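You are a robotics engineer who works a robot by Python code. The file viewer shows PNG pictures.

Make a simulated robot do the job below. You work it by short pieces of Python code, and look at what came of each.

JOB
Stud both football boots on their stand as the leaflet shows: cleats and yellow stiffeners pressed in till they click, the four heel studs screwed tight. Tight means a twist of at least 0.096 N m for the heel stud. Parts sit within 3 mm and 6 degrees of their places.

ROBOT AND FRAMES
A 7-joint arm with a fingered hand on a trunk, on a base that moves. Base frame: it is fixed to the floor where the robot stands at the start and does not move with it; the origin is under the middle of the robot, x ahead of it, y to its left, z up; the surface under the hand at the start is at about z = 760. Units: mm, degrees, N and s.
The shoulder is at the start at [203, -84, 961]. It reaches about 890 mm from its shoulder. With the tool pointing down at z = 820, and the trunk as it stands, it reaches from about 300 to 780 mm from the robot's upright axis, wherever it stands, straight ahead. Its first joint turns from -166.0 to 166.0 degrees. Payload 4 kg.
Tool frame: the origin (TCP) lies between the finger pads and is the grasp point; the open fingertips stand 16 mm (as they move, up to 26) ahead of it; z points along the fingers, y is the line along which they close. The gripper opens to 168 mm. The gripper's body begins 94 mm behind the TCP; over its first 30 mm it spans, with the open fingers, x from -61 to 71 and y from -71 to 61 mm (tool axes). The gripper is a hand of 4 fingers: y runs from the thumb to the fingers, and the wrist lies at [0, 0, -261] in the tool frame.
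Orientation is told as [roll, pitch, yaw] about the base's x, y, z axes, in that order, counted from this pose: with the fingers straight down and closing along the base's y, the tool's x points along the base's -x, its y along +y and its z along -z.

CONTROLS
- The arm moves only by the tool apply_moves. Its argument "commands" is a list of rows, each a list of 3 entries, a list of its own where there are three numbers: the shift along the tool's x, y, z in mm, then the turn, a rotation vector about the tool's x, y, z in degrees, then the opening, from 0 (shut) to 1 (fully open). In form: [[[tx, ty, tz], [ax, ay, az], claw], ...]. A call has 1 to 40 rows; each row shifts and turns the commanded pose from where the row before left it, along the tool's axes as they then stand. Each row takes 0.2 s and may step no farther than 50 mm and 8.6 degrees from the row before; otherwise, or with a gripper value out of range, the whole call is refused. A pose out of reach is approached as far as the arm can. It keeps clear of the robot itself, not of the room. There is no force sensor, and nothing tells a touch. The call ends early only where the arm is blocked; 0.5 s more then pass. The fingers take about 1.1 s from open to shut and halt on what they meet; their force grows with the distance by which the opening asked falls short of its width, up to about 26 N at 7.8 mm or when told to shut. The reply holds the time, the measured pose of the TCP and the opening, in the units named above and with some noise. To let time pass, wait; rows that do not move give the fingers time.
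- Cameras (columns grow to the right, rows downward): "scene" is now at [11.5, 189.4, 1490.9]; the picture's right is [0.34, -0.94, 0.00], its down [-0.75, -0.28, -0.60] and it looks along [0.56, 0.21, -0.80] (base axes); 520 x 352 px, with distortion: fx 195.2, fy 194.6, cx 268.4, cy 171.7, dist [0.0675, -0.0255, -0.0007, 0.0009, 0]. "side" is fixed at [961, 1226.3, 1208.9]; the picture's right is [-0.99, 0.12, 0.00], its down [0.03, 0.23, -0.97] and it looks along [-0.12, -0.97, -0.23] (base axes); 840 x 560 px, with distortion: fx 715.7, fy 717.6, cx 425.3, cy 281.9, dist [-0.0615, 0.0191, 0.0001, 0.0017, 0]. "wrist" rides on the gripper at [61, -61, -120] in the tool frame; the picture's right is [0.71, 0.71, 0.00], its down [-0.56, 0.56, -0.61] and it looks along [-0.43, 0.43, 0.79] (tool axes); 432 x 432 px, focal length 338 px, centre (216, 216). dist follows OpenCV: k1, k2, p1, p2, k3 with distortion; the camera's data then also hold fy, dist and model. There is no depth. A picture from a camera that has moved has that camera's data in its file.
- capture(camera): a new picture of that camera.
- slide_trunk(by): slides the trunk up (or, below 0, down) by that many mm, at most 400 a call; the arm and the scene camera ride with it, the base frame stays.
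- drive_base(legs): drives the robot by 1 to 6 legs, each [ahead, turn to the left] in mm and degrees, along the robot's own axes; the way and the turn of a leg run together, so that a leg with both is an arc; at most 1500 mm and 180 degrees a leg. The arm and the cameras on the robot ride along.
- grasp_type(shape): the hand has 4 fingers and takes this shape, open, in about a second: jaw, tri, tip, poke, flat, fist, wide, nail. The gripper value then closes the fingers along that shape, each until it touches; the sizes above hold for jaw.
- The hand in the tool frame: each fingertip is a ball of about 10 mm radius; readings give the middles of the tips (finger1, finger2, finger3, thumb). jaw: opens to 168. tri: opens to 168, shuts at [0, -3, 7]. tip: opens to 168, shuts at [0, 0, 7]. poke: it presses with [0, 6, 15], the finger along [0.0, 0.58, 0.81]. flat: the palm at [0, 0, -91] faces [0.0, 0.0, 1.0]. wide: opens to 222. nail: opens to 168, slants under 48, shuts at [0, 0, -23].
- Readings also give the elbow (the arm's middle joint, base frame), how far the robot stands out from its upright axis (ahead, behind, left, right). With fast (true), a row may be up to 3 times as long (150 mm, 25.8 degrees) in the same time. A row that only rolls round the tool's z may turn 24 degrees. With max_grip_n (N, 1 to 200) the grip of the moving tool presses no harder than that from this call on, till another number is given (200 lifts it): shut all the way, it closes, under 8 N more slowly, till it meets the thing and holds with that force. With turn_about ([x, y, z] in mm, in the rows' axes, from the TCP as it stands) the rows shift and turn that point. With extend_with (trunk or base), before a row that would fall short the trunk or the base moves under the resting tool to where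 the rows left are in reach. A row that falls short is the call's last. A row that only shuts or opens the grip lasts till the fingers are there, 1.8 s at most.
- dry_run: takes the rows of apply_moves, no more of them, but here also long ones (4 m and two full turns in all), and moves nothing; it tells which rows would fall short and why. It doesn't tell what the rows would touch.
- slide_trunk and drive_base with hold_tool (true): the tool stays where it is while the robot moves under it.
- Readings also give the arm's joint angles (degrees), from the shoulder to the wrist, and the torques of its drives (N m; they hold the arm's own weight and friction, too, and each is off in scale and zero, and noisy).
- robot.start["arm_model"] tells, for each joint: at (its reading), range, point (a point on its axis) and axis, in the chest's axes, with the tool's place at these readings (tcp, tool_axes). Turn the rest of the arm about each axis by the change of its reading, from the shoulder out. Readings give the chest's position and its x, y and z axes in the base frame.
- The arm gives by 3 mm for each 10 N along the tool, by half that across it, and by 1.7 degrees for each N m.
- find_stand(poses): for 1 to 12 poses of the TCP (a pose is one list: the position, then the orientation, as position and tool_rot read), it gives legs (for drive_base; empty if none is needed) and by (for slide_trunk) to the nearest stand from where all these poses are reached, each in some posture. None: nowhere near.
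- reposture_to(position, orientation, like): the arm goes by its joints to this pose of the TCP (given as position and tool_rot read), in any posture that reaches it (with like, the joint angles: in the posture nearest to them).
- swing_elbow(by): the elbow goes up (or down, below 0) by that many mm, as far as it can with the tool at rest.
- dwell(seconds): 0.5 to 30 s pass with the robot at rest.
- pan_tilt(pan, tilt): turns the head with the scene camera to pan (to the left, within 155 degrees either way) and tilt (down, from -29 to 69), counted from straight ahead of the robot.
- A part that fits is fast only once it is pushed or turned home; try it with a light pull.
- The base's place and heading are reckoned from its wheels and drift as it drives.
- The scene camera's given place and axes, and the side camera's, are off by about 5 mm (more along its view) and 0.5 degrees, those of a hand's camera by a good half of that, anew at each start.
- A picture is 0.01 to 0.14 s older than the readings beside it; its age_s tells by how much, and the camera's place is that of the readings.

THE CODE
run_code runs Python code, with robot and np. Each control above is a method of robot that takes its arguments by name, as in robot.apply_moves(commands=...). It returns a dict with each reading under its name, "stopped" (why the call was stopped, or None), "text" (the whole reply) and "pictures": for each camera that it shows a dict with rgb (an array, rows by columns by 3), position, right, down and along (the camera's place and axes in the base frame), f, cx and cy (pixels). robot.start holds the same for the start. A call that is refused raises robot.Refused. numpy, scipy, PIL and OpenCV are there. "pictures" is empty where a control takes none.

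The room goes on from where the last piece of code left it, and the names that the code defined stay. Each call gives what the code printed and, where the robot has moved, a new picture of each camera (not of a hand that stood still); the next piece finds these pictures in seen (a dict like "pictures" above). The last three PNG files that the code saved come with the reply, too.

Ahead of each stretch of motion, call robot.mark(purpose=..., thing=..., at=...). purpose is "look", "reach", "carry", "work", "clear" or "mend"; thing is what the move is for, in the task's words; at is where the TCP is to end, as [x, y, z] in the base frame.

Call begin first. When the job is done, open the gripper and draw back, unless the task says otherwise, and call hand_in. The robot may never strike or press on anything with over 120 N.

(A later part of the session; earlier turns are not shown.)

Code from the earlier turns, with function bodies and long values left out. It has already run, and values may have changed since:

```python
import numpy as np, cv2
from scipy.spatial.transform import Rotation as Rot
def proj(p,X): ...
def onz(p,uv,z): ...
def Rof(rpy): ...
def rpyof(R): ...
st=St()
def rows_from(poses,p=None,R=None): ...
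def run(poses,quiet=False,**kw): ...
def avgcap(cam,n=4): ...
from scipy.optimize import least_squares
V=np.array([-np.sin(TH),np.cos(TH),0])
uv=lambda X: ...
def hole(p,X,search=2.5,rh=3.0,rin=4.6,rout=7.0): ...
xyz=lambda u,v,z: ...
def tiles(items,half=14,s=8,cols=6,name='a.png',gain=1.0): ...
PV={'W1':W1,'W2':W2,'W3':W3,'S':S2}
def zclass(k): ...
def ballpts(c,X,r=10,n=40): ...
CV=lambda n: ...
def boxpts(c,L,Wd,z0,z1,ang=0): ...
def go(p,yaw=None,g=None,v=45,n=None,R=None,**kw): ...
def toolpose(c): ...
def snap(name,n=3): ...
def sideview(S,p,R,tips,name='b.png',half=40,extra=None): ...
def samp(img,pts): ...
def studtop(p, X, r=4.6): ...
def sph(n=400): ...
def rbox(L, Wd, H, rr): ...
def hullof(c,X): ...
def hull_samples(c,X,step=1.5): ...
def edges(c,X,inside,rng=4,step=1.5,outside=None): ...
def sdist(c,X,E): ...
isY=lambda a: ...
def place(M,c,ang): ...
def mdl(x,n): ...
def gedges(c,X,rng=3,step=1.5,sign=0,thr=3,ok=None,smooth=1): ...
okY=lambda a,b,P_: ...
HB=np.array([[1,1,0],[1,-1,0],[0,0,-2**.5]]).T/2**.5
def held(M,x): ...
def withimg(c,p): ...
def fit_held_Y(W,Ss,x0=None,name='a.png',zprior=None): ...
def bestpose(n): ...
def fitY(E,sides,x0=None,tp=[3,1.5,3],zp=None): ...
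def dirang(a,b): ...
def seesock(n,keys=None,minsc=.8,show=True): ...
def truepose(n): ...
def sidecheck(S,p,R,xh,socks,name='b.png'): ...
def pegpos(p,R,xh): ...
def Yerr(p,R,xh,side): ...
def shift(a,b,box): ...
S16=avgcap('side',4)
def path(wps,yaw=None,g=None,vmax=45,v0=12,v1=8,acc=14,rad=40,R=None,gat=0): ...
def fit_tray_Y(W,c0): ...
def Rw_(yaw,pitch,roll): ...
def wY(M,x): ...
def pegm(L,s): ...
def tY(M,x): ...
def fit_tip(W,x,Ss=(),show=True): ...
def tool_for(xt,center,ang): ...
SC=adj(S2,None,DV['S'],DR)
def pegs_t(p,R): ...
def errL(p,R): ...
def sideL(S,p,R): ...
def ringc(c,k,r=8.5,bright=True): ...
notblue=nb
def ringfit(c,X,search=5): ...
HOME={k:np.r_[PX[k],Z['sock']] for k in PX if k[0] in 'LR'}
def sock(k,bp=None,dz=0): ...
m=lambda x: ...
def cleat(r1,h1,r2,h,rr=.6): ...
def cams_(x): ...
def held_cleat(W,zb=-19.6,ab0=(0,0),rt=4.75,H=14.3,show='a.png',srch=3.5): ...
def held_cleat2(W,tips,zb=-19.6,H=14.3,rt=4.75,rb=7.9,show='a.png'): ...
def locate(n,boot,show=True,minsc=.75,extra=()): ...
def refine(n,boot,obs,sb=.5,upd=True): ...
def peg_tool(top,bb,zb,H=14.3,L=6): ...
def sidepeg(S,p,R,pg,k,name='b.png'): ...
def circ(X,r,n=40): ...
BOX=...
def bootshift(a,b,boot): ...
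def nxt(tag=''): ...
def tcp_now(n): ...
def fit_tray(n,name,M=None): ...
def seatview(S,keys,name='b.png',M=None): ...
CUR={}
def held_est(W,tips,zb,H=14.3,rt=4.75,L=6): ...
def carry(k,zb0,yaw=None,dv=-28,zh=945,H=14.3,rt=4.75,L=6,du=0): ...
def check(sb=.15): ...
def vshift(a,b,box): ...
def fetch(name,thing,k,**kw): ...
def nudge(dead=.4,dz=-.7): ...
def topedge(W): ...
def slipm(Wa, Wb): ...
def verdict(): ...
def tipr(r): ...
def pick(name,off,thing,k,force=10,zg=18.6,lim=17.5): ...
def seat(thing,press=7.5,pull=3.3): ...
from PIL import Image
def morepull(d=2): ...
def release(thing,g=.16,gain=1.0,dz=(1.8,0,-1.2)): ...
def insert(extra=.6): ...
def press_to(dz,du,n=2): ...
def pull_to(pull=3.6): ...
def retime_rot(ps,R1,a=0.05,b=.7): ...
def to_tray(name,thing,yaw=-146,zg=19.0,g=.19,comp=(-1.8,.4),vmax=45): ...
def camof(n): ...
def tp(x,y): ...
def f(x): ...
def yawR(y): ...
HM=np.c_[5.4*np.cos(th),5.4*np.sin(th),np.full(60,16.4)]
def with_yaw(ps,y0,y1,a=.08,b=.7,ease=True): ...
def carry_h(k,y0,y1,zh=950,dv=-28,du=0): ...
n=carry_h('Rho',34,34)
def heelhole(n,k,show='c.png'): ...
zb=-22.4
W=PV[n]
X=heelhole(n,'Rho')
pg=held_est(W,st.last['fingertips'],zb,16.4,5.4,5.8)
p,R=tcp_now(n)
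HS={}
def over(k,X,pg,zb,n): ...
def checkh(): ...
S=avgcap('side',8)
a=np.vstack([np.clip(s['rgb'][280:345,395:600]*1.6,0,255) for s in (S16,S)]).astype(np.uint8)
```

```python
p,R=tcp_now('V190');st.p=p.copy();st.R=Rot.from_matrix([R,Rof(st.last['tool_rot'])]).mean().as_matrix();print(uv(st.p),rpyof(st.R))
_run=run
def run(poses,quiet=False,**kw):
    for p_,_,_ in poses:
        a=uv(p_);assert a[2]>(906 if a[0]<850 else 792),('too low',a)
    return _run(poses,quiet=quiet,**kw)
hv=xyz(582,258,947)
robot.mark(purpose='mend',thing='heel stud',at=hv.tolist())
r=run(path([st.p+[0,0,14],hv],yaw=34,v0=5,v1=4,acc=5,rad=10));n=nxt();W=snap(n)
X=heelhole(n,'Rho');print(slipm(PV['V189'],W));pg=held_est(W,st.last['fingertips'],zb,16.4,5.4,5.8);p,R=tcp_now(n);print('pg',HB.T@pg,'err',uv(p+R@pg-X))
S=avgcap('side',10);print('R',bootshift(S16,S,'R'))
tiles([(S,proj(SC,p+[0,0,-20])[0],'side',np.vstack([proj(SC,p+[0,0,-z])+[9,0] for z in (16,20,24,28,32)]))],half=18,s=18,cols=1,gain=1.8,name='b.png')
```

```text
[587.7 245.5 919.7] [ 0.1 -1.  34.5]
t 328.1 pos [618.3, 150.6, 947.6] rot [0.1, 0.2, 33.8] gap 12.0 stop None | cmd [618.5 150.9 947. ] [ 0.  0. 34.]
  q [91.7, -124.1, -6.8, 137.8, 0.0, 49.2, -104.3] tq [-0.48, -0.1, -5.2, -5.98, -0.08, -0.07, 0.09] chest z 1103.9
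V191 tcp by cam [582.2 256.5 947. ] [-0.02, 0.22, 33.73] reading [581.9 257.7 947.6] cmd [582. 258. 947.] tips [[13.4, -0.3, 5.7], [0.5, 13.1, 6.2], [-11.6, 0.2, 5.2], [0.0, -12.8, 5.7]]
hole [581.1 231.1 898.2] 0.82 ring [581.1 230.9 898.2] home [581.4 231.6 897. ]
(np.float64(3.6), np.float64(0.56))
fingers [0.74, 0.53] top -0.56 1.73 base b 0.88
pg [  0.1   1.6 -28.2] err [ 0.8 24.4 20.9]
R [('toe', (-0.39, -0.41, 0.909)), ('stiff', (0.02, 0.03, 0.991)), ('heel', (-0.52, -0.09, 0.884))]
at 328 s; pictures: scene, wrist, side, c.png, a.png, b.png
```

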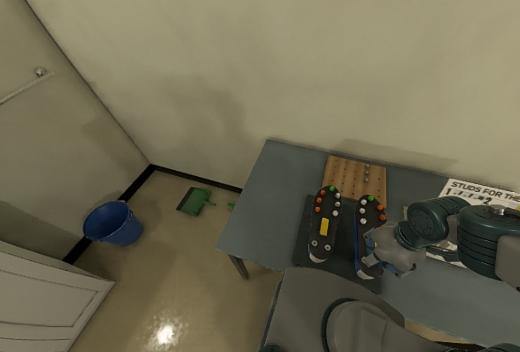

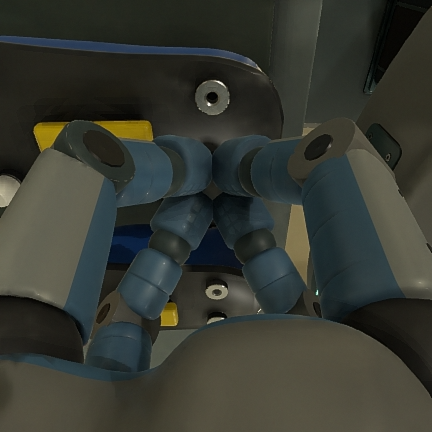

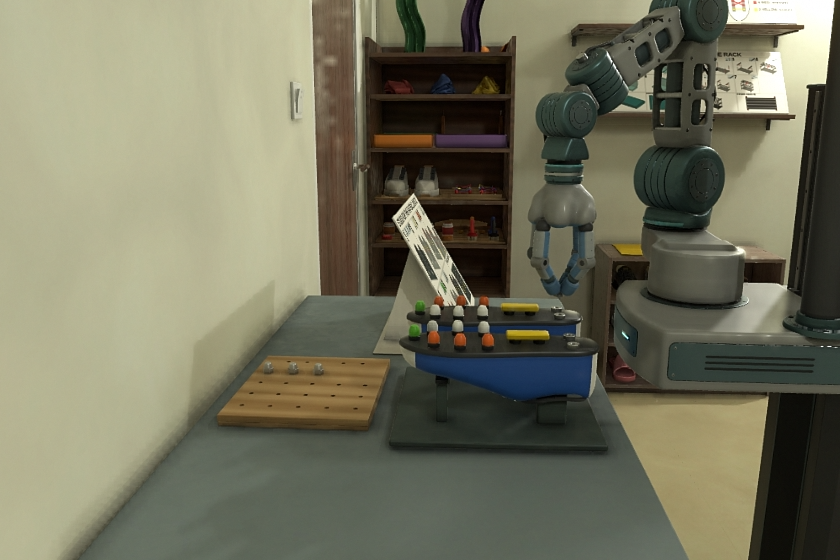

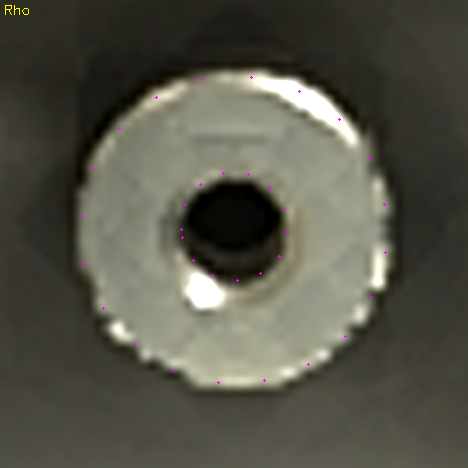

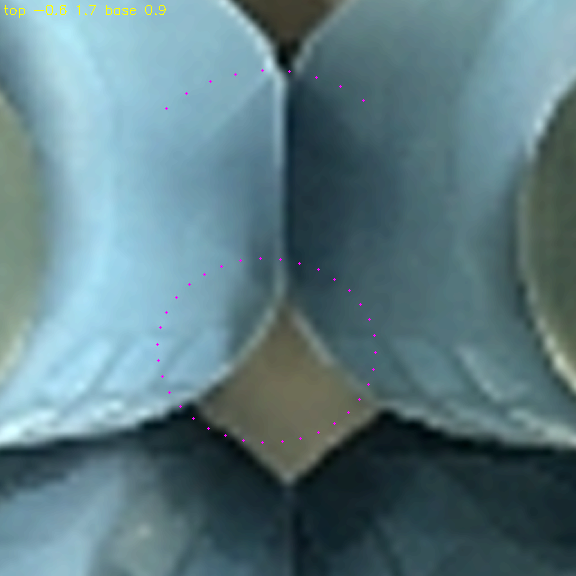

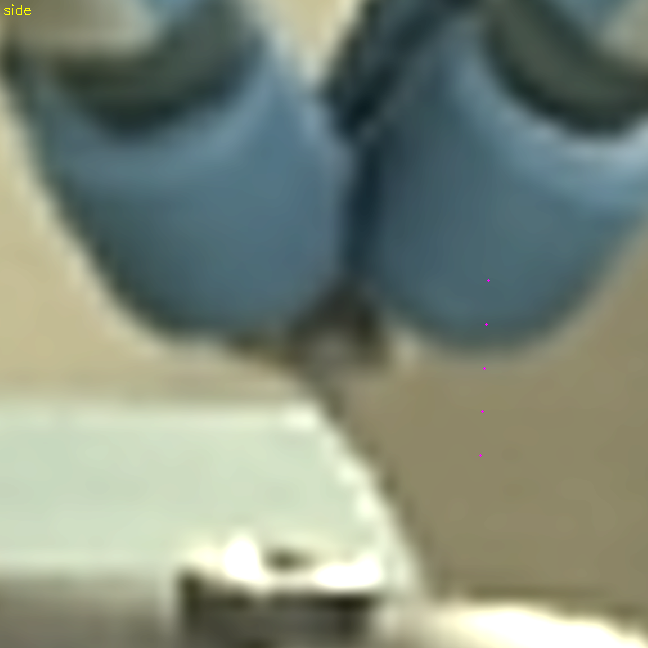

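```python
def over(k,X,pg,zb,n):
    p,R=tcp_now(n);e=p+R@pg-X;tgt=st.p-e;tgt[2]=X[2]-(R@pg)[2]+3
    assert 925<tgt[2]<935,tgt
    robot.mark(purpose='carry',thing='heel stud',at=tgt.tolist())
    r=run(path([tgt+[0,0,8],tgt],v0=8,v1=3,acc=5,rad=12));HS[k]=X;CUR.update(k=k,pg=pg,zb=zb,X=X);return checkh()
zb=-22.8;pg=HB@np.array([.45,.2,zb-5.8])
e=over('Rho',X,pg,zb,n)
```

```text
t 329.4 pos [613.4, 127.0, 929.8] rot [0.1, 0.2, 34.0] gap 11.9 stop None | cmd [613.5 125.5 929.8] [ 0.  0. 34.]
  q [92.8, -119.3, -6.1, 141.4, -0.1, 45.0, -110.3] tq [-0.21, 0.13, -5.56, -5.43, 0.12, -0.03, 0.06] chest z 1103.9
V192 tcp by cam [581.8 232.  930.2] [0.03, 0.11, 33.89] reading [581.2 233.6 929.8] cmd [581.6 232.2 929.8] tips [[13.4, -0.3, 5.7], [0.5, 13.1, 6.2], [-11.6, 0.2, 5.2], [0.0, -12.8, 5.7]]
tip err [-0.1  1.6  3.2]
at 329 s; pictures: scene, wrist, side, b.png
```

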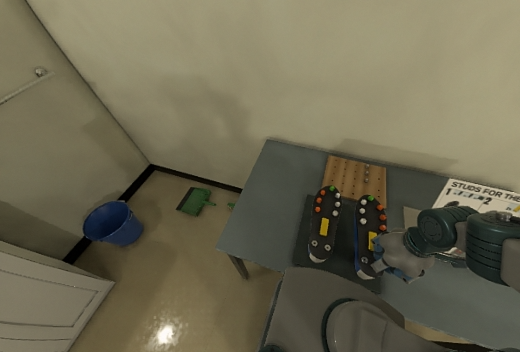

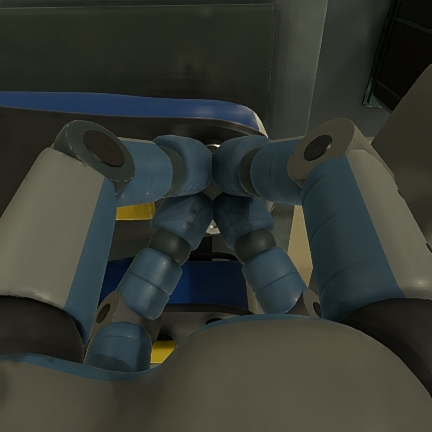

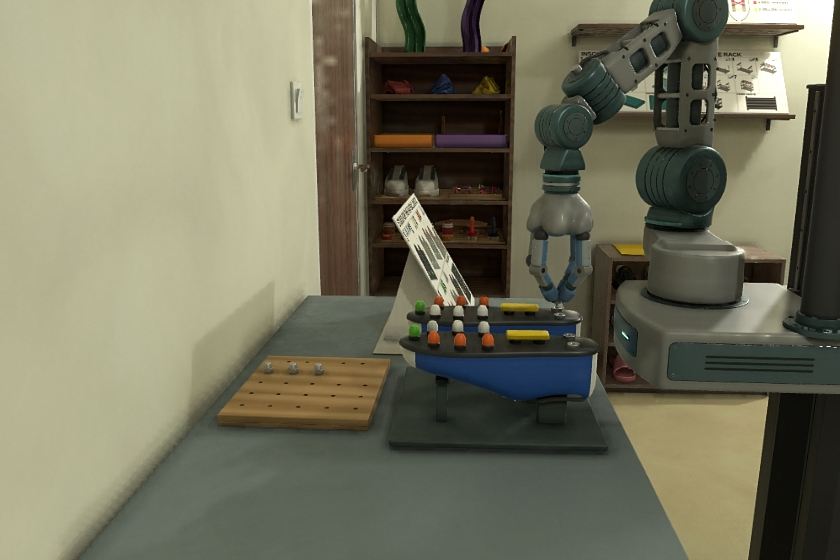

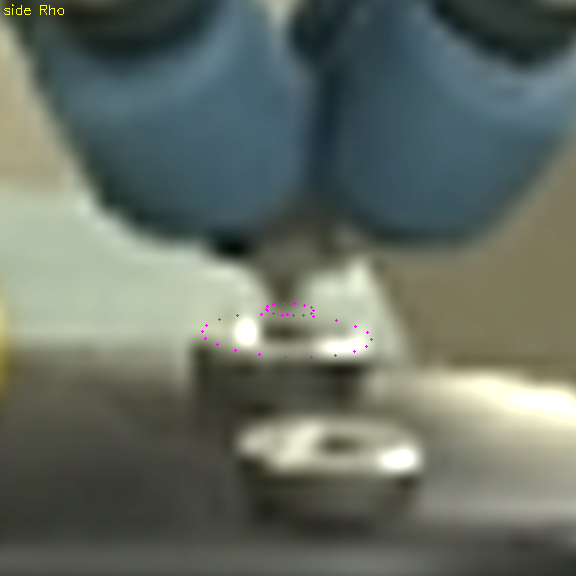

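```python
def rimview(n,X,others=(),name='a.png'):
    c=camof(n);R=tcp_now(n)[1];b=R@HB[:,1];it=[]
    for Y,lab,s in [(X,'near rim',1)]+[(Y,'other',-1) for Y in others]:
        it.append((c,proj(c,Y+s*8.5*b)[0],lab,proj(c,[Y+8.5*np.array([np.cos(t),np.sin(t),0]) for t in np.linspace(0,6.28,70)])))
    tiles(it,half=14,s=18,cols=len(it),gain=1.6,name=name)
rimview('V192',X,[X+HOME['Rhi']-HOME['Rho']])
```

```text
at 329 s; pictures: a.png
```

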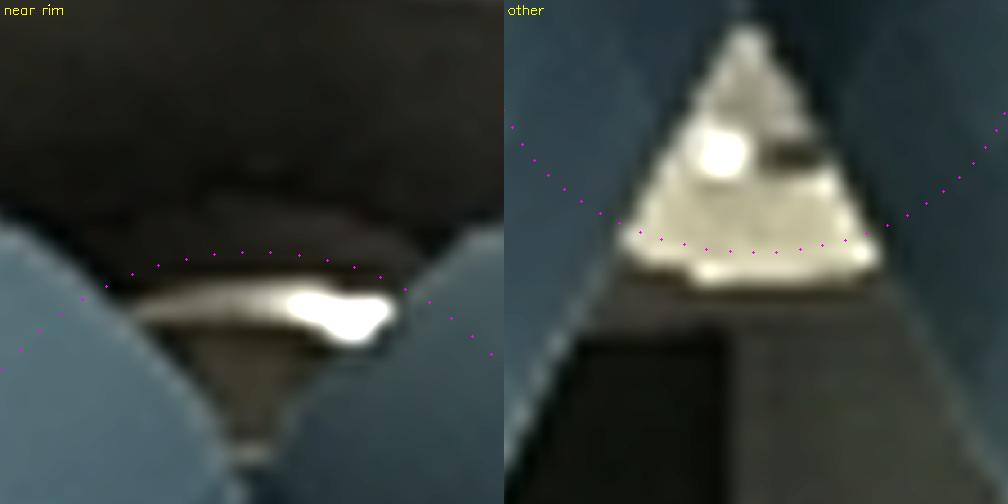

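```python
def look_h(lab=''):
    k,X=CUR['k'],CUR['X'];n=nxt();W=snap(n,2);S=avgcap('side',6);p,R=tcp_now(n);r=st.last
    print(lab,'tcp-sock',uv(p-X),'cmd-sock',uv(st.p-X),'J7',r['joint angles'][6],'tq',r['joint torques'],bootshift(CUR['S'],S,k[0])[:2])
    LOG.append(dict(n=n,W=W,S=S,p=p,cmd=st.p.copy(),yaw=st.yaw,r=r,lab=lab,k=k));return LOG[-1]
def showlog(L,name='b.png',cols=4):
    X=CUR['X'];tiles([(l['S'],proj(SC,X+[0,0,8])[0],l['lab'],proj(SC,circ(X,8.6))[::2]) for l in L],half=18,s=10,cols=min(cols,len(L)),gain=1.6,name=name)
LOG=[]
p1=st.p-.7*V;zc=X[2]+28.6
run([(np.r_[p1[:2],z],st.R,0) for z in (zc+1.8,zc,zc-1.5,zc-2.6)],quiet=True)
l=look_h('set');showlog([dict(S=CUR['S'],lab='above'),l])
```

```text
V193 tcp by cam [581.5 231.1 925.1] [0.1, 0.22, 33.85] reading [581.3 232.9 925.2] cmd [581.6 231.5 924.2] tips [[13.4, -0.3, 5.7], [0.5, 13.1, 6.2], [-11.6, 0.2, 5.2], [0.0, -12.8, 5.7]]
set tcp-sock [ 0.3  1.  26.9] cmd-sock [ 0.5  0.5 26. ] J7 -110.3 tq [-0.18, -0.19, -5.38, -4.95, 0.11, -0.02, 0.08] [('toe', (0.06, -0.05, 0.998)), ('stiff', (-1.0, 0.16, 0.988))]
at 330 s; pictures: scene, wrist, side, b.png
```

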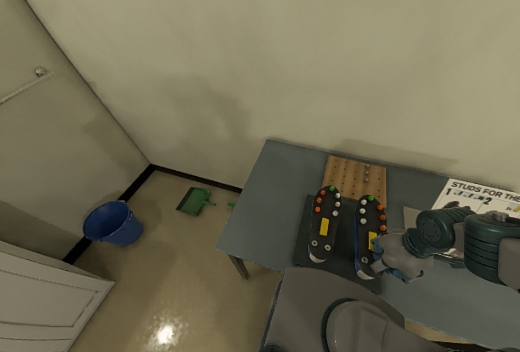

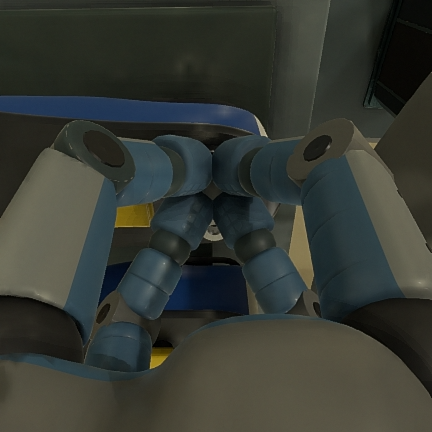

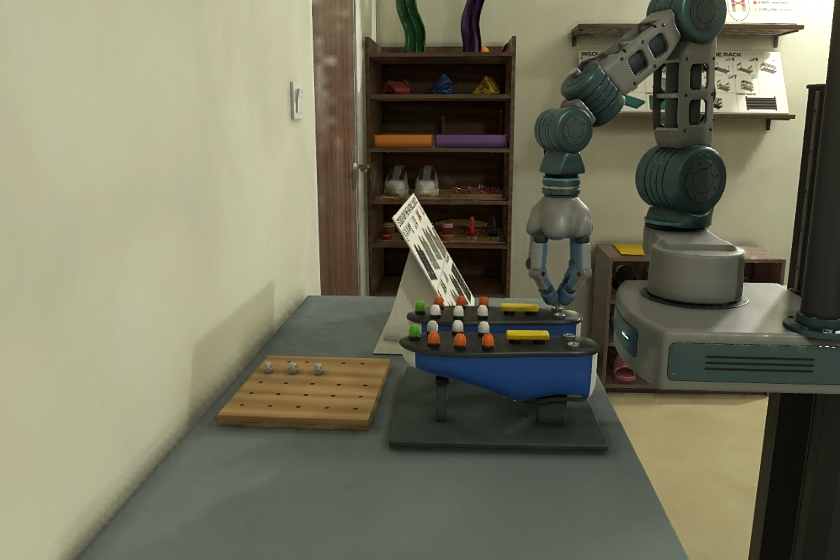

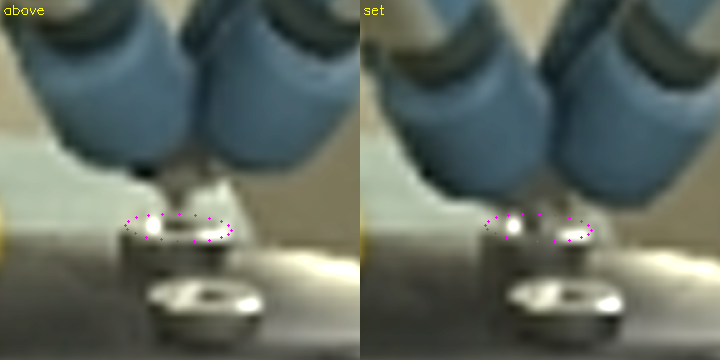

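```python
def turn(deg,dz=0,step=22.5,dxy=np.zeros(3),g=0,**kw):
    """turn clockwise (seen from above) by deg, sinking by dz on the way"""
    n=int(np.ceil(abs(deg)/step-1e-6));p0=st.p.copy();y0=st.yaw;ps=[(p0+(dxy+[0,0,-dz])*t,Rof([0,0,y0-deg*t]),g) for t in np.linspace(0,1,n+1)[1:]]
    fast=abs(deg)/n>8.5 and (dz!=0 or np.any(dxy!=0));st.yaw=y0-deg
    r=run(ps,quiet=True,**({'fast':True} if fast else {}),**kw);return r
robot.mark(purpose='work',thing='heel stud',at=(X+[0,0,22.8]).tolist())
run([(st.p+[0,0,-1.8],st.R,0)],quiet=True);l1=look_h('borne')
turn(90,step=18);l2=look_h('90');showlog(LOG[-3:])
```

```text
V194 tcp by cam [582.  231.9 925. ] [0.04, -0.05, 33.84] reading [581.1 232.9 924.9] cmd [581.6 231.5 922.4] tips [[13.4, -0.3, 5.7], [0.4, 12.3, 6.0], [-11.6, 0.2, 5.2], [0.0, -12.8, 5.7]]
borne tcp-sock [ 0.5  1.4 26.7] cmd-sock [ 0.5  0.5 24.2] J7 -110.3 tq [0.41, -0.01, -4.28, -3.85, -0.06, 0.21, 0.04] [('toe', (0.05, -0.05, 0.998)), ('stiff', (-0.92, 0.16, 0.989))]
V195 tcp by cam [579.8 231.6 925.7] [-0.19, -0.03, -56.09] reading [581.2 232.7 924.8] cmd [581.6 231.5 922.4] tips [[13.4, -0.3, 5.7], [0.4, 12.3, 6.0], [-13.4, -0.3, 4.8], [0.0, -12.8, 5.7]]
90 tcp-sock [-0.6  1.1 27. ] cmd-sock [ 0.5  0.5 24.2] J7 -26.1 tq [0.2, 0.46, -6.53, -4.99, -0.1, -0.02, 0.07] [('toe', (0.23, 0.0, 0.997)), ('stiff', (-0.93, 0.21, 0.987))]
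at 332 s; pictures: scene, wrist, side, b.png
```

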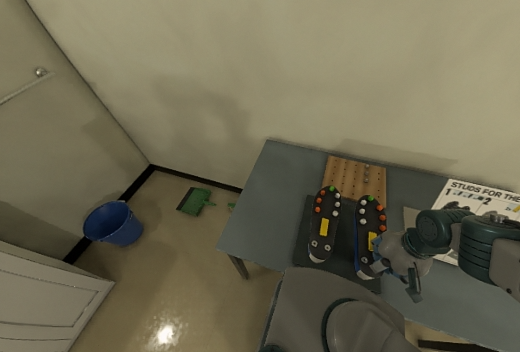

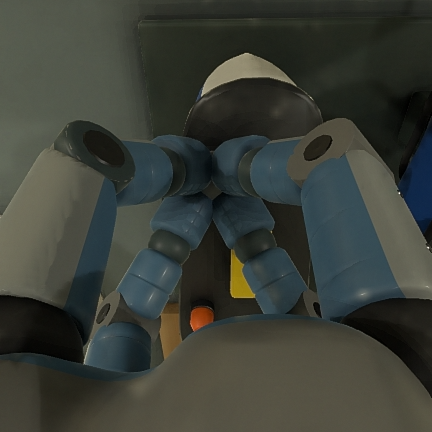

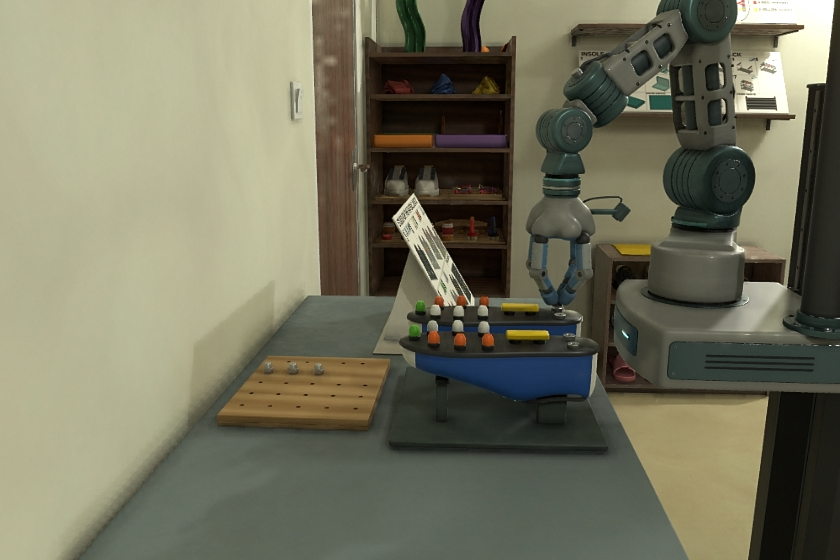

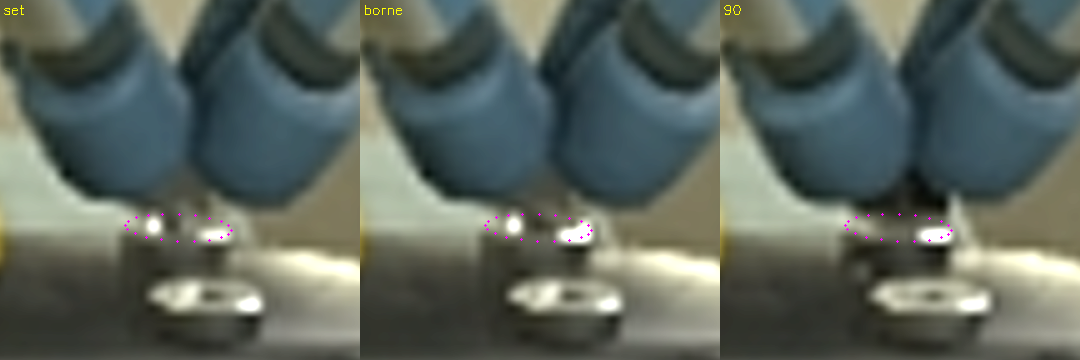

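```python
turn(180);l3=look_h('270');showlog(LOG[-3:])
def hand_dz(a,b,bx): return shift(a,b,bx)
q=proj(SC,X+[0,0,20])[0];bx=(int(q[0])-16,int(q[1])-10,int(q[0])+18,int(q[1])+8)
print([shift(LOG[1]['S'],l['S'],bx) for l in LOG])
```

```text
V196 tcp by cam [580.2 230.5 923.1] [0.11, -0.26, 123.76] reading [580.9 232.1 924.2] cmd [581.6 231.5 922.4] tips [[12.1, -0.3, 5.5], [0.4, 12.3, 6.0], [-13.4, -0.3, 4.8], [0.0, -12.8, 5.7]]
270 tcp-sock [-0.5  0.3 25.4] cmd-sock [ 0.5  0.5 24.2] J7 153.4 tq [-0.08, 0.05, -6.74, -5.11, 0.06, -0.39, 0.03] [('toe', (0.35, -0.02, 0.996)), ('stiff', (-0.7, 0.2, 0.988))]
[(0.01, -0.12, 0.992), (0.04, -0.04, 0.996), (0.12, 0.0, 0.982), (0.47, 0.19, 0.98)]
at 335 s; pictures: scene, wrist, side, b.png
```

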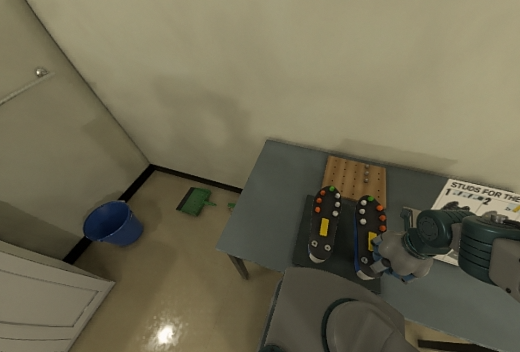

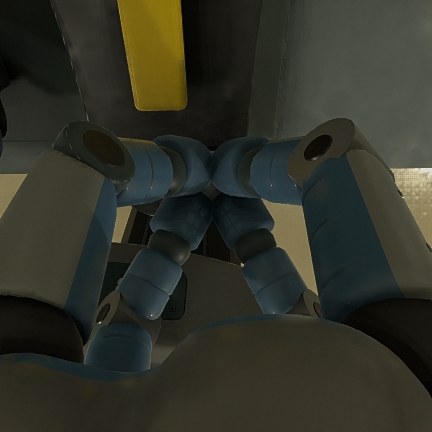

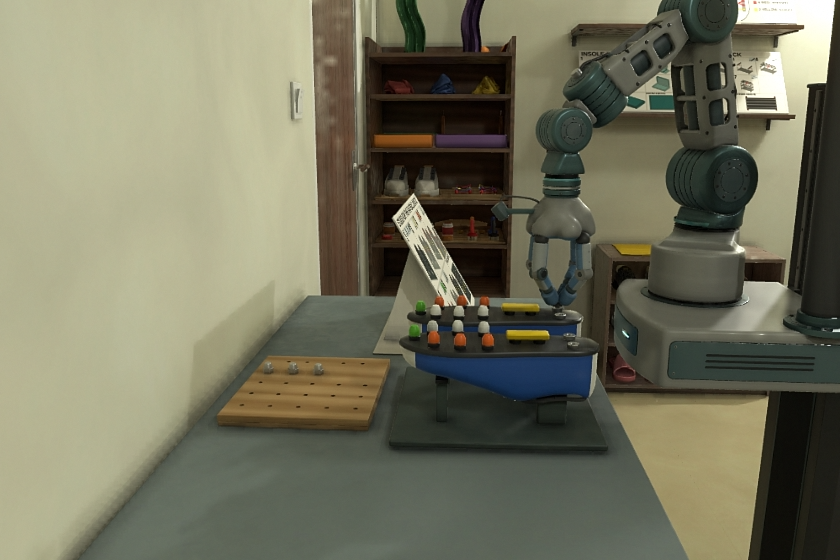

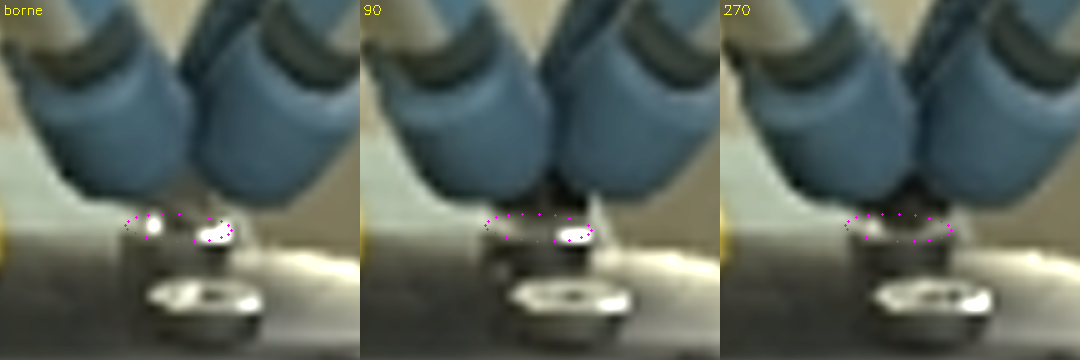

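```python
run([(st.p+[0,0,2],st.R,0),(st.p+[0,0,4],st.R,0)],quiet=True);l4=look_h('pull');showlog(LOG[-2:])
print('hand',shift(l3['S'],l4['S'],bx),'heel',shift(l3['S'],l4['S'],(550,309,584,328)),'stud in hand',slipm(l3['W'],l4['W']))
tiles([(l['W'],np.array([212,178]),l['lab'],[]) for l in LOG[-2:]],half=32,s=7,cols=2,gain=2,name='c.png')
```

```text
V197 tcp by cam [579.7 232.  926.9] [0.03, -0.38, 124.12] reading [580.3 230.5 926.8] cmd [581.6 231.5 926.4] tips [[12.1, -0.3, 5.5], [0.4, 12.3, 6.0], [-12.7, 0.0, 6.7], [0.0, -12.8, 5.7]]
pull tcp-sock [-1.1  0.2 28.6] cmd-sock [ 0.5  0.5 28.2] J7 153.1 tq [0.23, 0.22, -7.35, -6.25, 0.07, -0.16, 0.01] [('toe', (0.22, 0.3, 0.995)), ('stiff', (-0.46, -0.41, 0.972))]
hand (-0.21, -1.83, 0.982) heel (-0.28, -1.64, 0.96) stud in hand (np.float64(-0.3), np.float64(0.93))
at 336 s; pictures: scene, wrist, side, b.png, c.png
```

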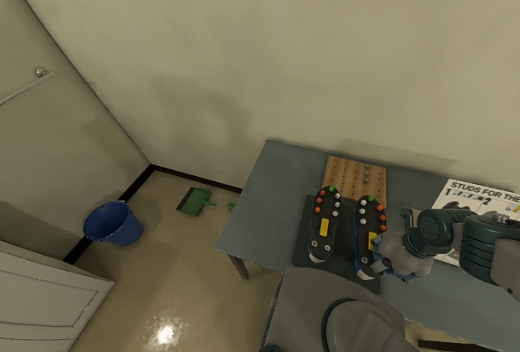

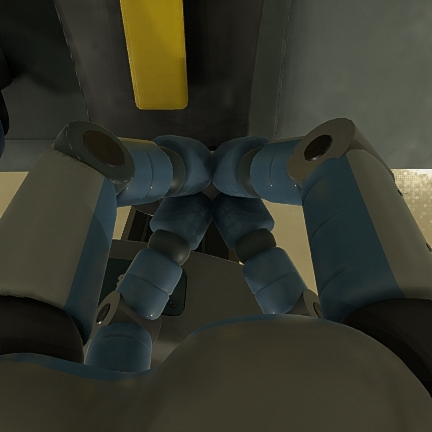

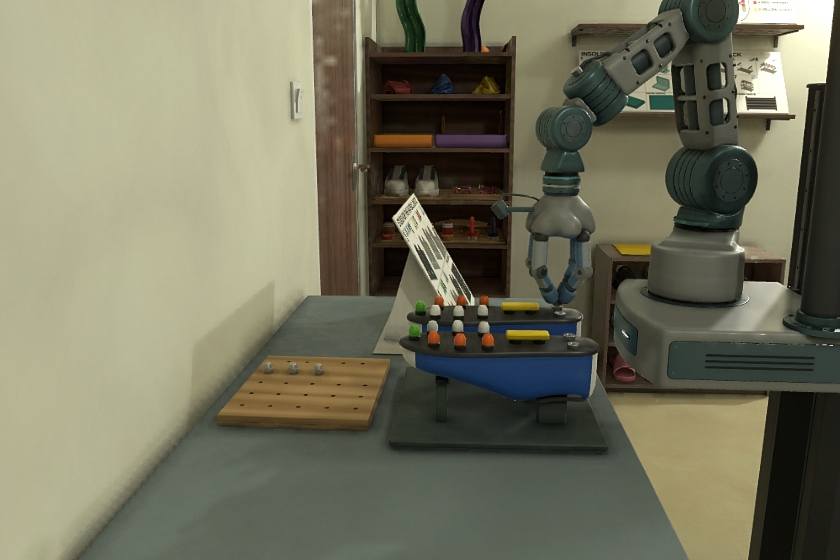

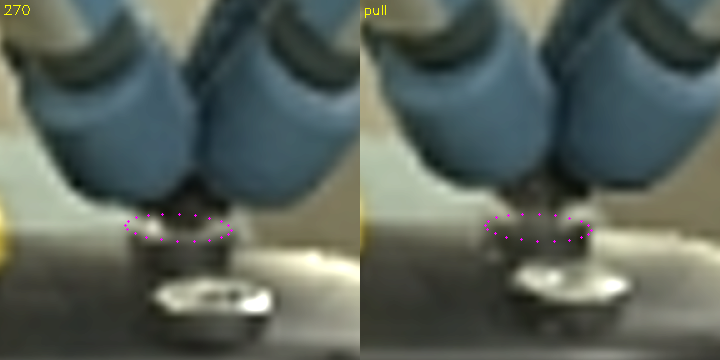

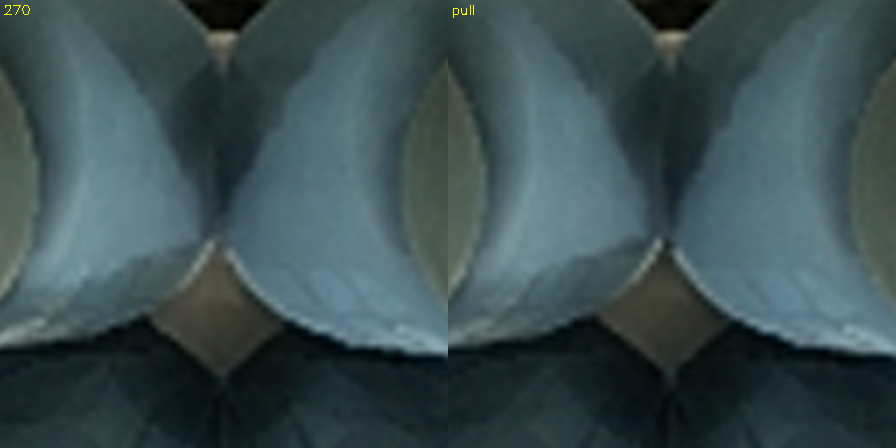

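```python
GO=.115
def rewind(y1,zt,lift=3.5,dxy=np.zeros(3)):
    """open a little, turn the wrist back to yaw y1 in a shallow arc, and end at height zt"""
    p0=st.p.copy();y0=st.yaw;n=int(np.ceil(abs(y1-y0)/24.8));t=np.linspace(0,1,n+1)[1:]
    run([(p0,st.R,GO)],quiet=True)
    z=p0[2]+(zt-p0[2])*t+lift*np.minimum(1,np.minimum(t*n/1.5,(1-t)*n/2.))
    ps=[(np.r_[(p0+dxy*a)[:2],zz],Rof([0,0,y0+(y1-y0)*a]),GO) for a,zz in zip(t,z)]
    d=robot.dry_run(commands=rows_from(ps))['text'];assert d.startswith('every'),d
    st.yaw=y1;return run(ps,quiet=True,fast=True)
def studtop(n,X,z0,show='a.png'):
    """top disc of the stud in a wrist picture (fingers open), at an assumed height"""
    c=camof(n);x=np.zeros(2);C=np.r_[X[:2],X[2]+z0]
    for it in range(3):
        E=gedges(c,HM+C+np.r_[x,0],rng=3.5,ok=lambda a,b,P_:notblue(b) and notblue(a),step=1,smooth=.6)
        x=least_squares(lambda x:np.r_[sdist(c,HM+C+np.r_[x,0],E)/.5,x/2.],x,loss='soft_l1',jac='3-point').x
    if show: tiles([(c,np.array([213,178]),n,hull_samples(c,HM+C+np.r_[x,0],2)[0])],half=45,s=6,cols=1,gain=1.8,name=show)
    return C+np.r_[x,0],len(E)
robot.mark(purpose='work',thing='heel stud',at=(X+[0,0,24]).tolist())
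run([(st.p+[0,0,-2.8],st.R,0)],quiet=True)
rewind(79,X[2]+24);l=look_h('rewound');C,ne=studtop(l['n'],X,3.3);print('stud-tcp',uv(C-l['p']),'stud-sock',uv(C-X),ne);showlog(LOG[-1:])
```

```text
V198 tcp by cam [580.2 231.5 922.7] [-0.11, -0.07, 79.25] reading [580.  231.8 924. ] cmd [581.6 231.5 922.2] tips [[18.7, 0.2, 7.2], [-0.1, 18.9, 6.5], [-18.8, -0.5, 6.9], [0.7, -19.2, 7.1]]
rewound tcp-sock [-1.   0.6 25.1] cmd-sock [ 0.5  0.5 24. ] J7 -155.2 tq [0.21, 0.24, -5.17, -5.21, 0.1, -0.11, 0.07] [('toe', (-0.04, -0.09, 0.998)), ('stiff', (-7.23, 0.06, 0.938))]
stud-tcp [ -0.3   0.2 -21.8] stud-sock [-1.3  0.8  3.3] 67
at 341 s; pictures: scene, wrist, side, a.png, b.png
```

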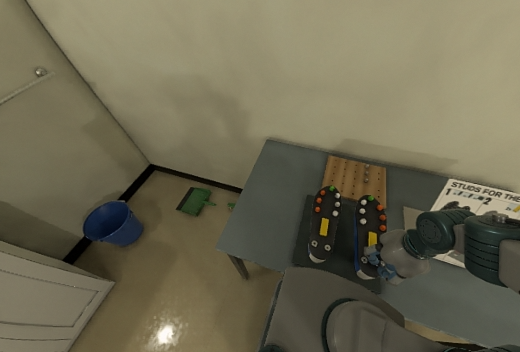

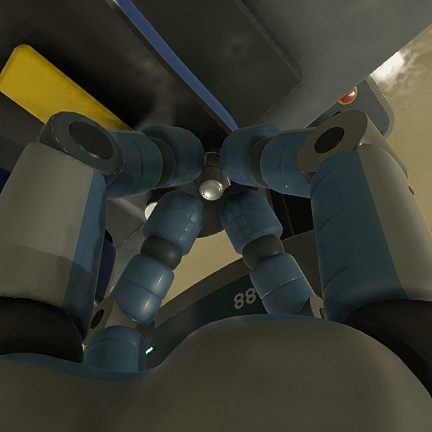

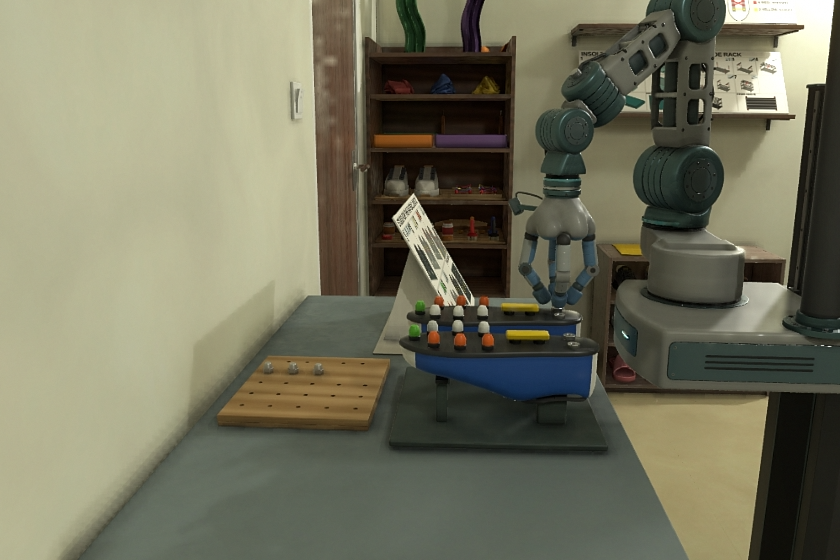

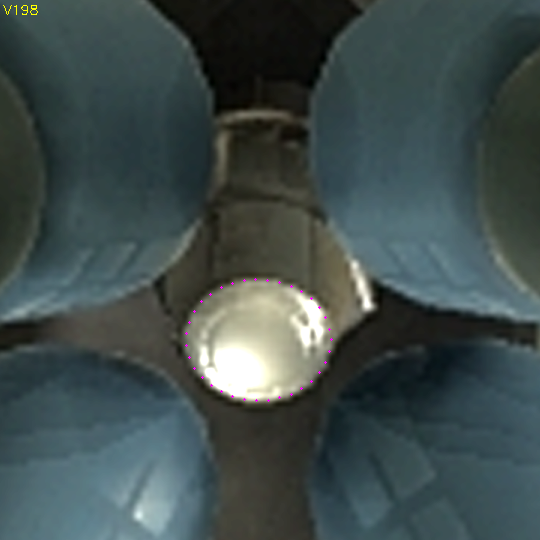

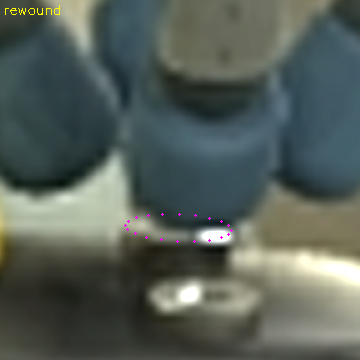

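```python
def gapest(n,X,z0,rim=None,show='a.png'):
    c=camof(n);p,R=tcp_now(n);b=R@HB[:,1];C,ne=studtop(n,X,z0,show=None);top=proj(c,C+[0,0,16.4])[0]
    if rim is None:
        q=proj(c,np.r_[C[:2],X[2]]+8.6*b)[0];ys=np.arange(-5,5.01,.25);img=cv2.GaussianBlur(c['rgb'].astype(np.float32),(0,0),.5)
        pr=np.mean([samp(img,np.c_[np.full(len(ys),q[0]+o),q[1]+ys]).mean(1) for o in (-1.5,0,1.5)],0);g=np.gradient(np.log(pr+4));rim=q[1]+ys[g.argmax()]
    def f(y):
        A=np.r_[C[:2],X[2]]+y[0]*b;return [proj(c,A+8.6*b)[0][1]-rim,proj(c,A+[0,0,y[1]+16.4])[0][1]-top[1]]
    y=least_squares(f,[0,z0]).x;A=np.r_[C[:2],X[2]]+y[0]*b
    print('gap',round(y[1],2),'axis-sock',uv(A-X)[:2],'axis-tcp',uv(A-p)[:2],ne)
    if show: tiles([(c,np.array([213,173]),'%s gap %.1f'%(n,y[1]),np.vstack([hull_samples(c,HM+A+[0,0,y[1]],2)[0],proj(c,circ(A,8.6))]))],half=34,s=8,cols=1,gain=1.8,name=show)
    return y[1],A
g1,A=gapest(l['n'],X,3.3)
def grip(force=10):
    r=run([(st.p.copy(),st.R,0)]*2,max_grip_n=force,quiet=True)
    for i in range(3):
        if tipr(r).max()<17.8: break
        print('waiting for a finger',tipr(r).round(1));r=run([(st.p.copy(),st.R,0)]*2,quiet=True)
    print('tips',tipr(r).round(1));return r
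if 1.5<g1<5.5:
    grip();la=look_h('grip2');turn(315,dz=.8);lb=look_h('585');showlog(LOG[-2:])
```

```text
gap 3.9 axis-sock [-1.   0.6] axis-tcp [-0.  -0.1] 67
tips [13.  14.1 14.  14. ]
V199 tcp by cam [581.1 230.8 924.7] [-0.13, -0.02, 78.93] reading [581.7 232.1 923.2] cmd [581.6 231.5 922.2] tips [[13.0, 0.3, 5.3], [0.3, 14.1, 7.0], [-14.0, 0.5, 6.4], [0.4, -14.0, 6.5]]
grip2 tcp-sock [ 0.3  0.4 25.7] cmd-sock [ 0.5  0.5 24. ] J7 -154.9 tq [-0.08, 0.24, -4.78, -5.22, -0.1, -0.12, 0.03] [('toe', (-0.02, -0.09, 0.998)), ('stiff', (-4.18, 0.22, 0.962))]
V200 tcp by cam [580.9 230.9 922.4] [0.15, -0.24, 123.55] reading [580.9 231.2 923.8] cmd [581.6 231.5 921.4] tips [[13.0, 0.3, 5.3], [0.3, 14.1, 7.0], [-14.0, 0.5, 6.4], [0.4, -14.0, 6.5]]
585 tcp-sock [-0.1  0.  24.9] cmd-sock [ 0.5  0.5 23.2] J7 153.5 tq [0.68, 0.15, -5.89, -4.49, 0.05, -0.12, 0.07] [('toe', (0.21, -0.01, 0.995)), ('stiff', (-1.61, 0.27, 0.979))]
at 345 s; pictures: scene, wrist, side, a.png, b.png
```

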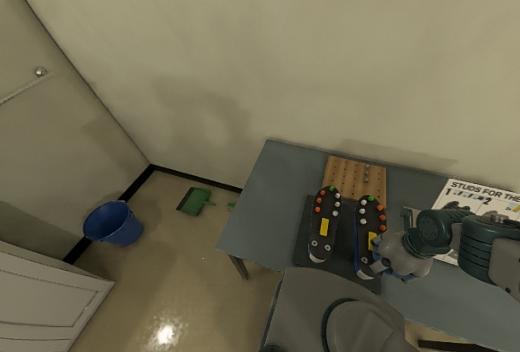

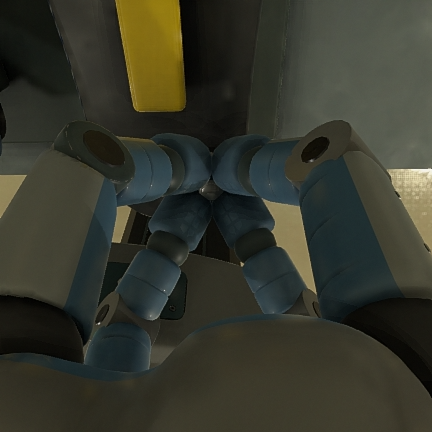

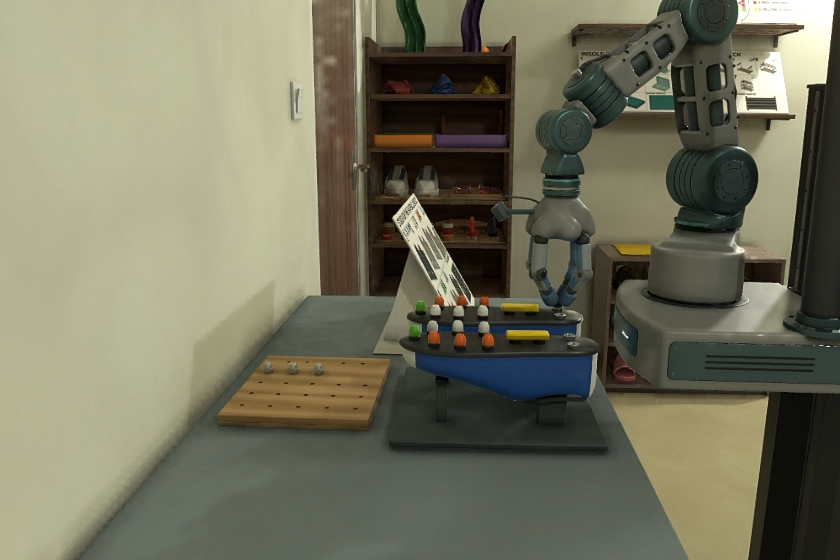

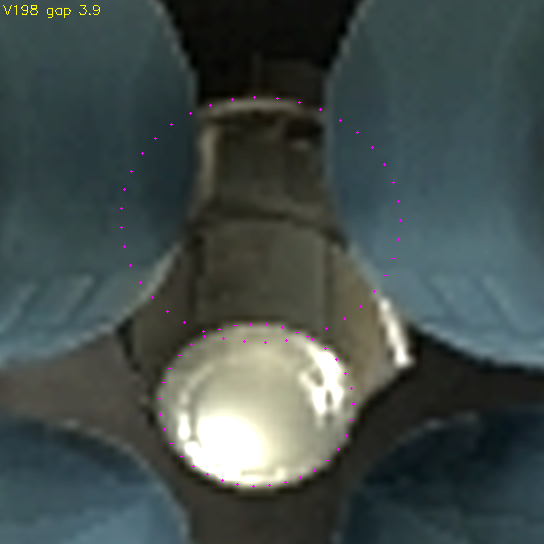

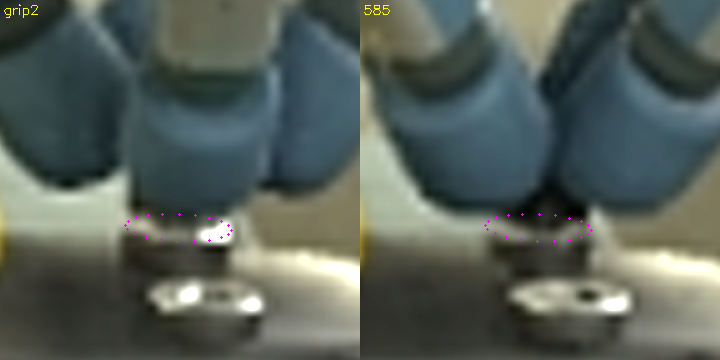

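```python
BOX['R']=(('toe',(402,300,430,326)),('mid',(452,296,512,320)),('heel',(566,312,586,330)))
rewind(79,X[2]+23.2);l=look_h('rewound');g2,A=gapest(l['n'],X,3.0)
```

```text
V201 tcp by cam [580.1 230.9 920.1] [0.39, -0.06, 79.18] reading [580.8 231.5 921.4] cmd [581.6 231.5 921.4] tips [[18.5, -0.3, 7.3], [0.8, 18.2, 6.8], [-18.7, -0.1, 7.2], [-0.2, -19.0, 6.2]]
rewound tcp-sock [-0.6  0.2 22.5] cmd-sock [ 0.5  0.5 23.2] J7 -155.0 tq [0.16, -0.15, -5.57, -5.28, 0.1, -0.01, 0.08] [('toe', (0.27, -0.03, 0.996)), ('mid', (0.18, 0.08, 0.993))]
gap 3.57 axis-sock [-1.4  1.3] axis-tcp [-0.8  1.1] 65
at 349 s; pictures: scene, wrist, side, a.png
```

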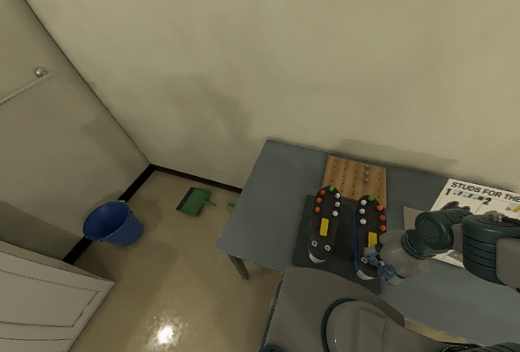

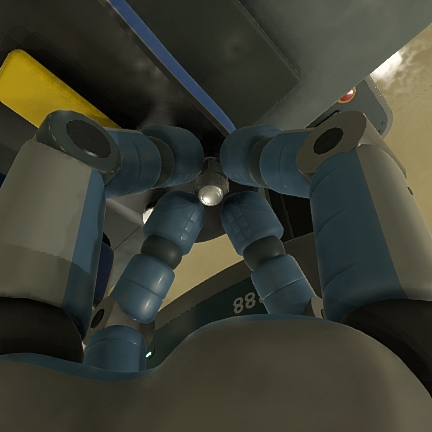

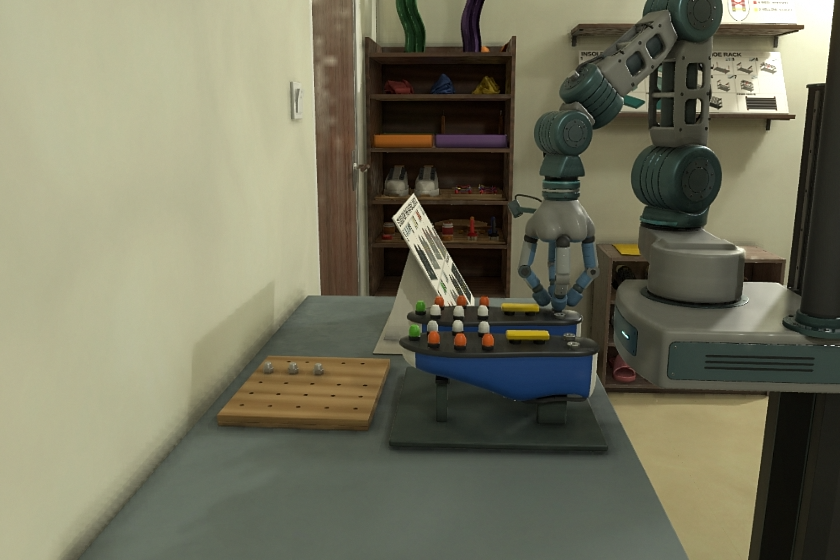

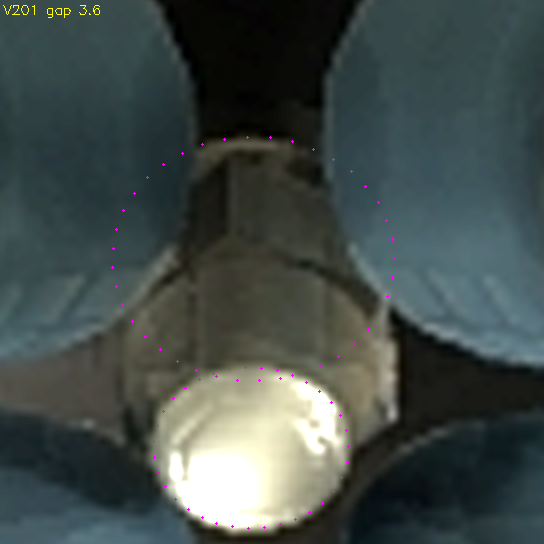

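```python
grip();la=look_h('grip3');turn(315,dz=.6);lb=look_h('900')
rewind(79,X[2]+23.2);l=look_h('rewound');g3,A=gapest(l['n'],X,3.0)
tiles([(camof(n_),np.array([213,173]),n_,[]) for n_ in ('V198','V201',l['n'])],half=30,s=8,cols=3,gain=2.6,name='c.png')
```

```text
tips [15.2 15.4 15.5 14.7]
V202 tcp by cam [581.  230.4 919.7] [0.33, 0.01, 78.95] reading [581.  231.6 921.8] cmd [581.6 231.5 921.4] tips [[15.2, -0.4, 6.0], [-0.2, 15.4, 5.4], [-15.5, 0.3, 7.0], [0.0, -14.7, 6.0]]
grip3 tcp-sock [-0.1 -0.  22.5] cmd-sock [ 0.5  0.5 23.2] J7 -154.7 tq [0.26, 0.36, -5.16, -4.99, 0.17, 0.13, 0.05] [('toe', (0.27, -0.03, 0.996)), ('mid', (0.2, 0.05, 0.992))]
V203 tcp by cam [580.1 231.1 921.3] [-0.01, -0.23, 123.8] reading [580.3 233.  922. ] cmd [581.6 231.5 920.8] tips [[13.2, 0.6, 6.0], [0.1, 14.0, 4.9], [-14.2, -0.3, 6.4], [0.2, -14.0, 5.7]]
900 tcp-sock [-0.9  1.1 23.4] cmd-sock [ 0.5  0.5 22.6] J7 153.3 tq [0.04, 0.18, -6.83, -4.74, 0.09, -0.12, 0.02] [('toe', (0.42, -0.1, 0.996)), ('mid', (0.27, 0.01, 0.991))]
V204 tcp by cam [580.7 231.4 920.1] [0.24, -0.28, 79.17] reading [580.1 231.9 921.2] cmd [581.6 231.5 921.4] tips [[18.9, -0.3, 7.4], [-0.1, 18.9, 6.8], [-18.9, 0.5, 7.3], [0.3, -18.3, 6.0]]
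rewound tcp-sock [-0.7  0.6 22.4] cmd-sock [ 0.5  0.5 23.2] J7 -154.9 tq [-0.15, -0.2, -5.04, -5.18, 0.08, -0.11, 0.06] [('toe', (0.44, -0.13, 0.996)), ('mid', (0.27, 0.01, 0.991))]
gap 2.81 axis-sock [-1.1  0.6] axis-tcp [-0.5 -0. ] 71
at 358 s; pictures: scene, wrist, side, a.png, c.png
```

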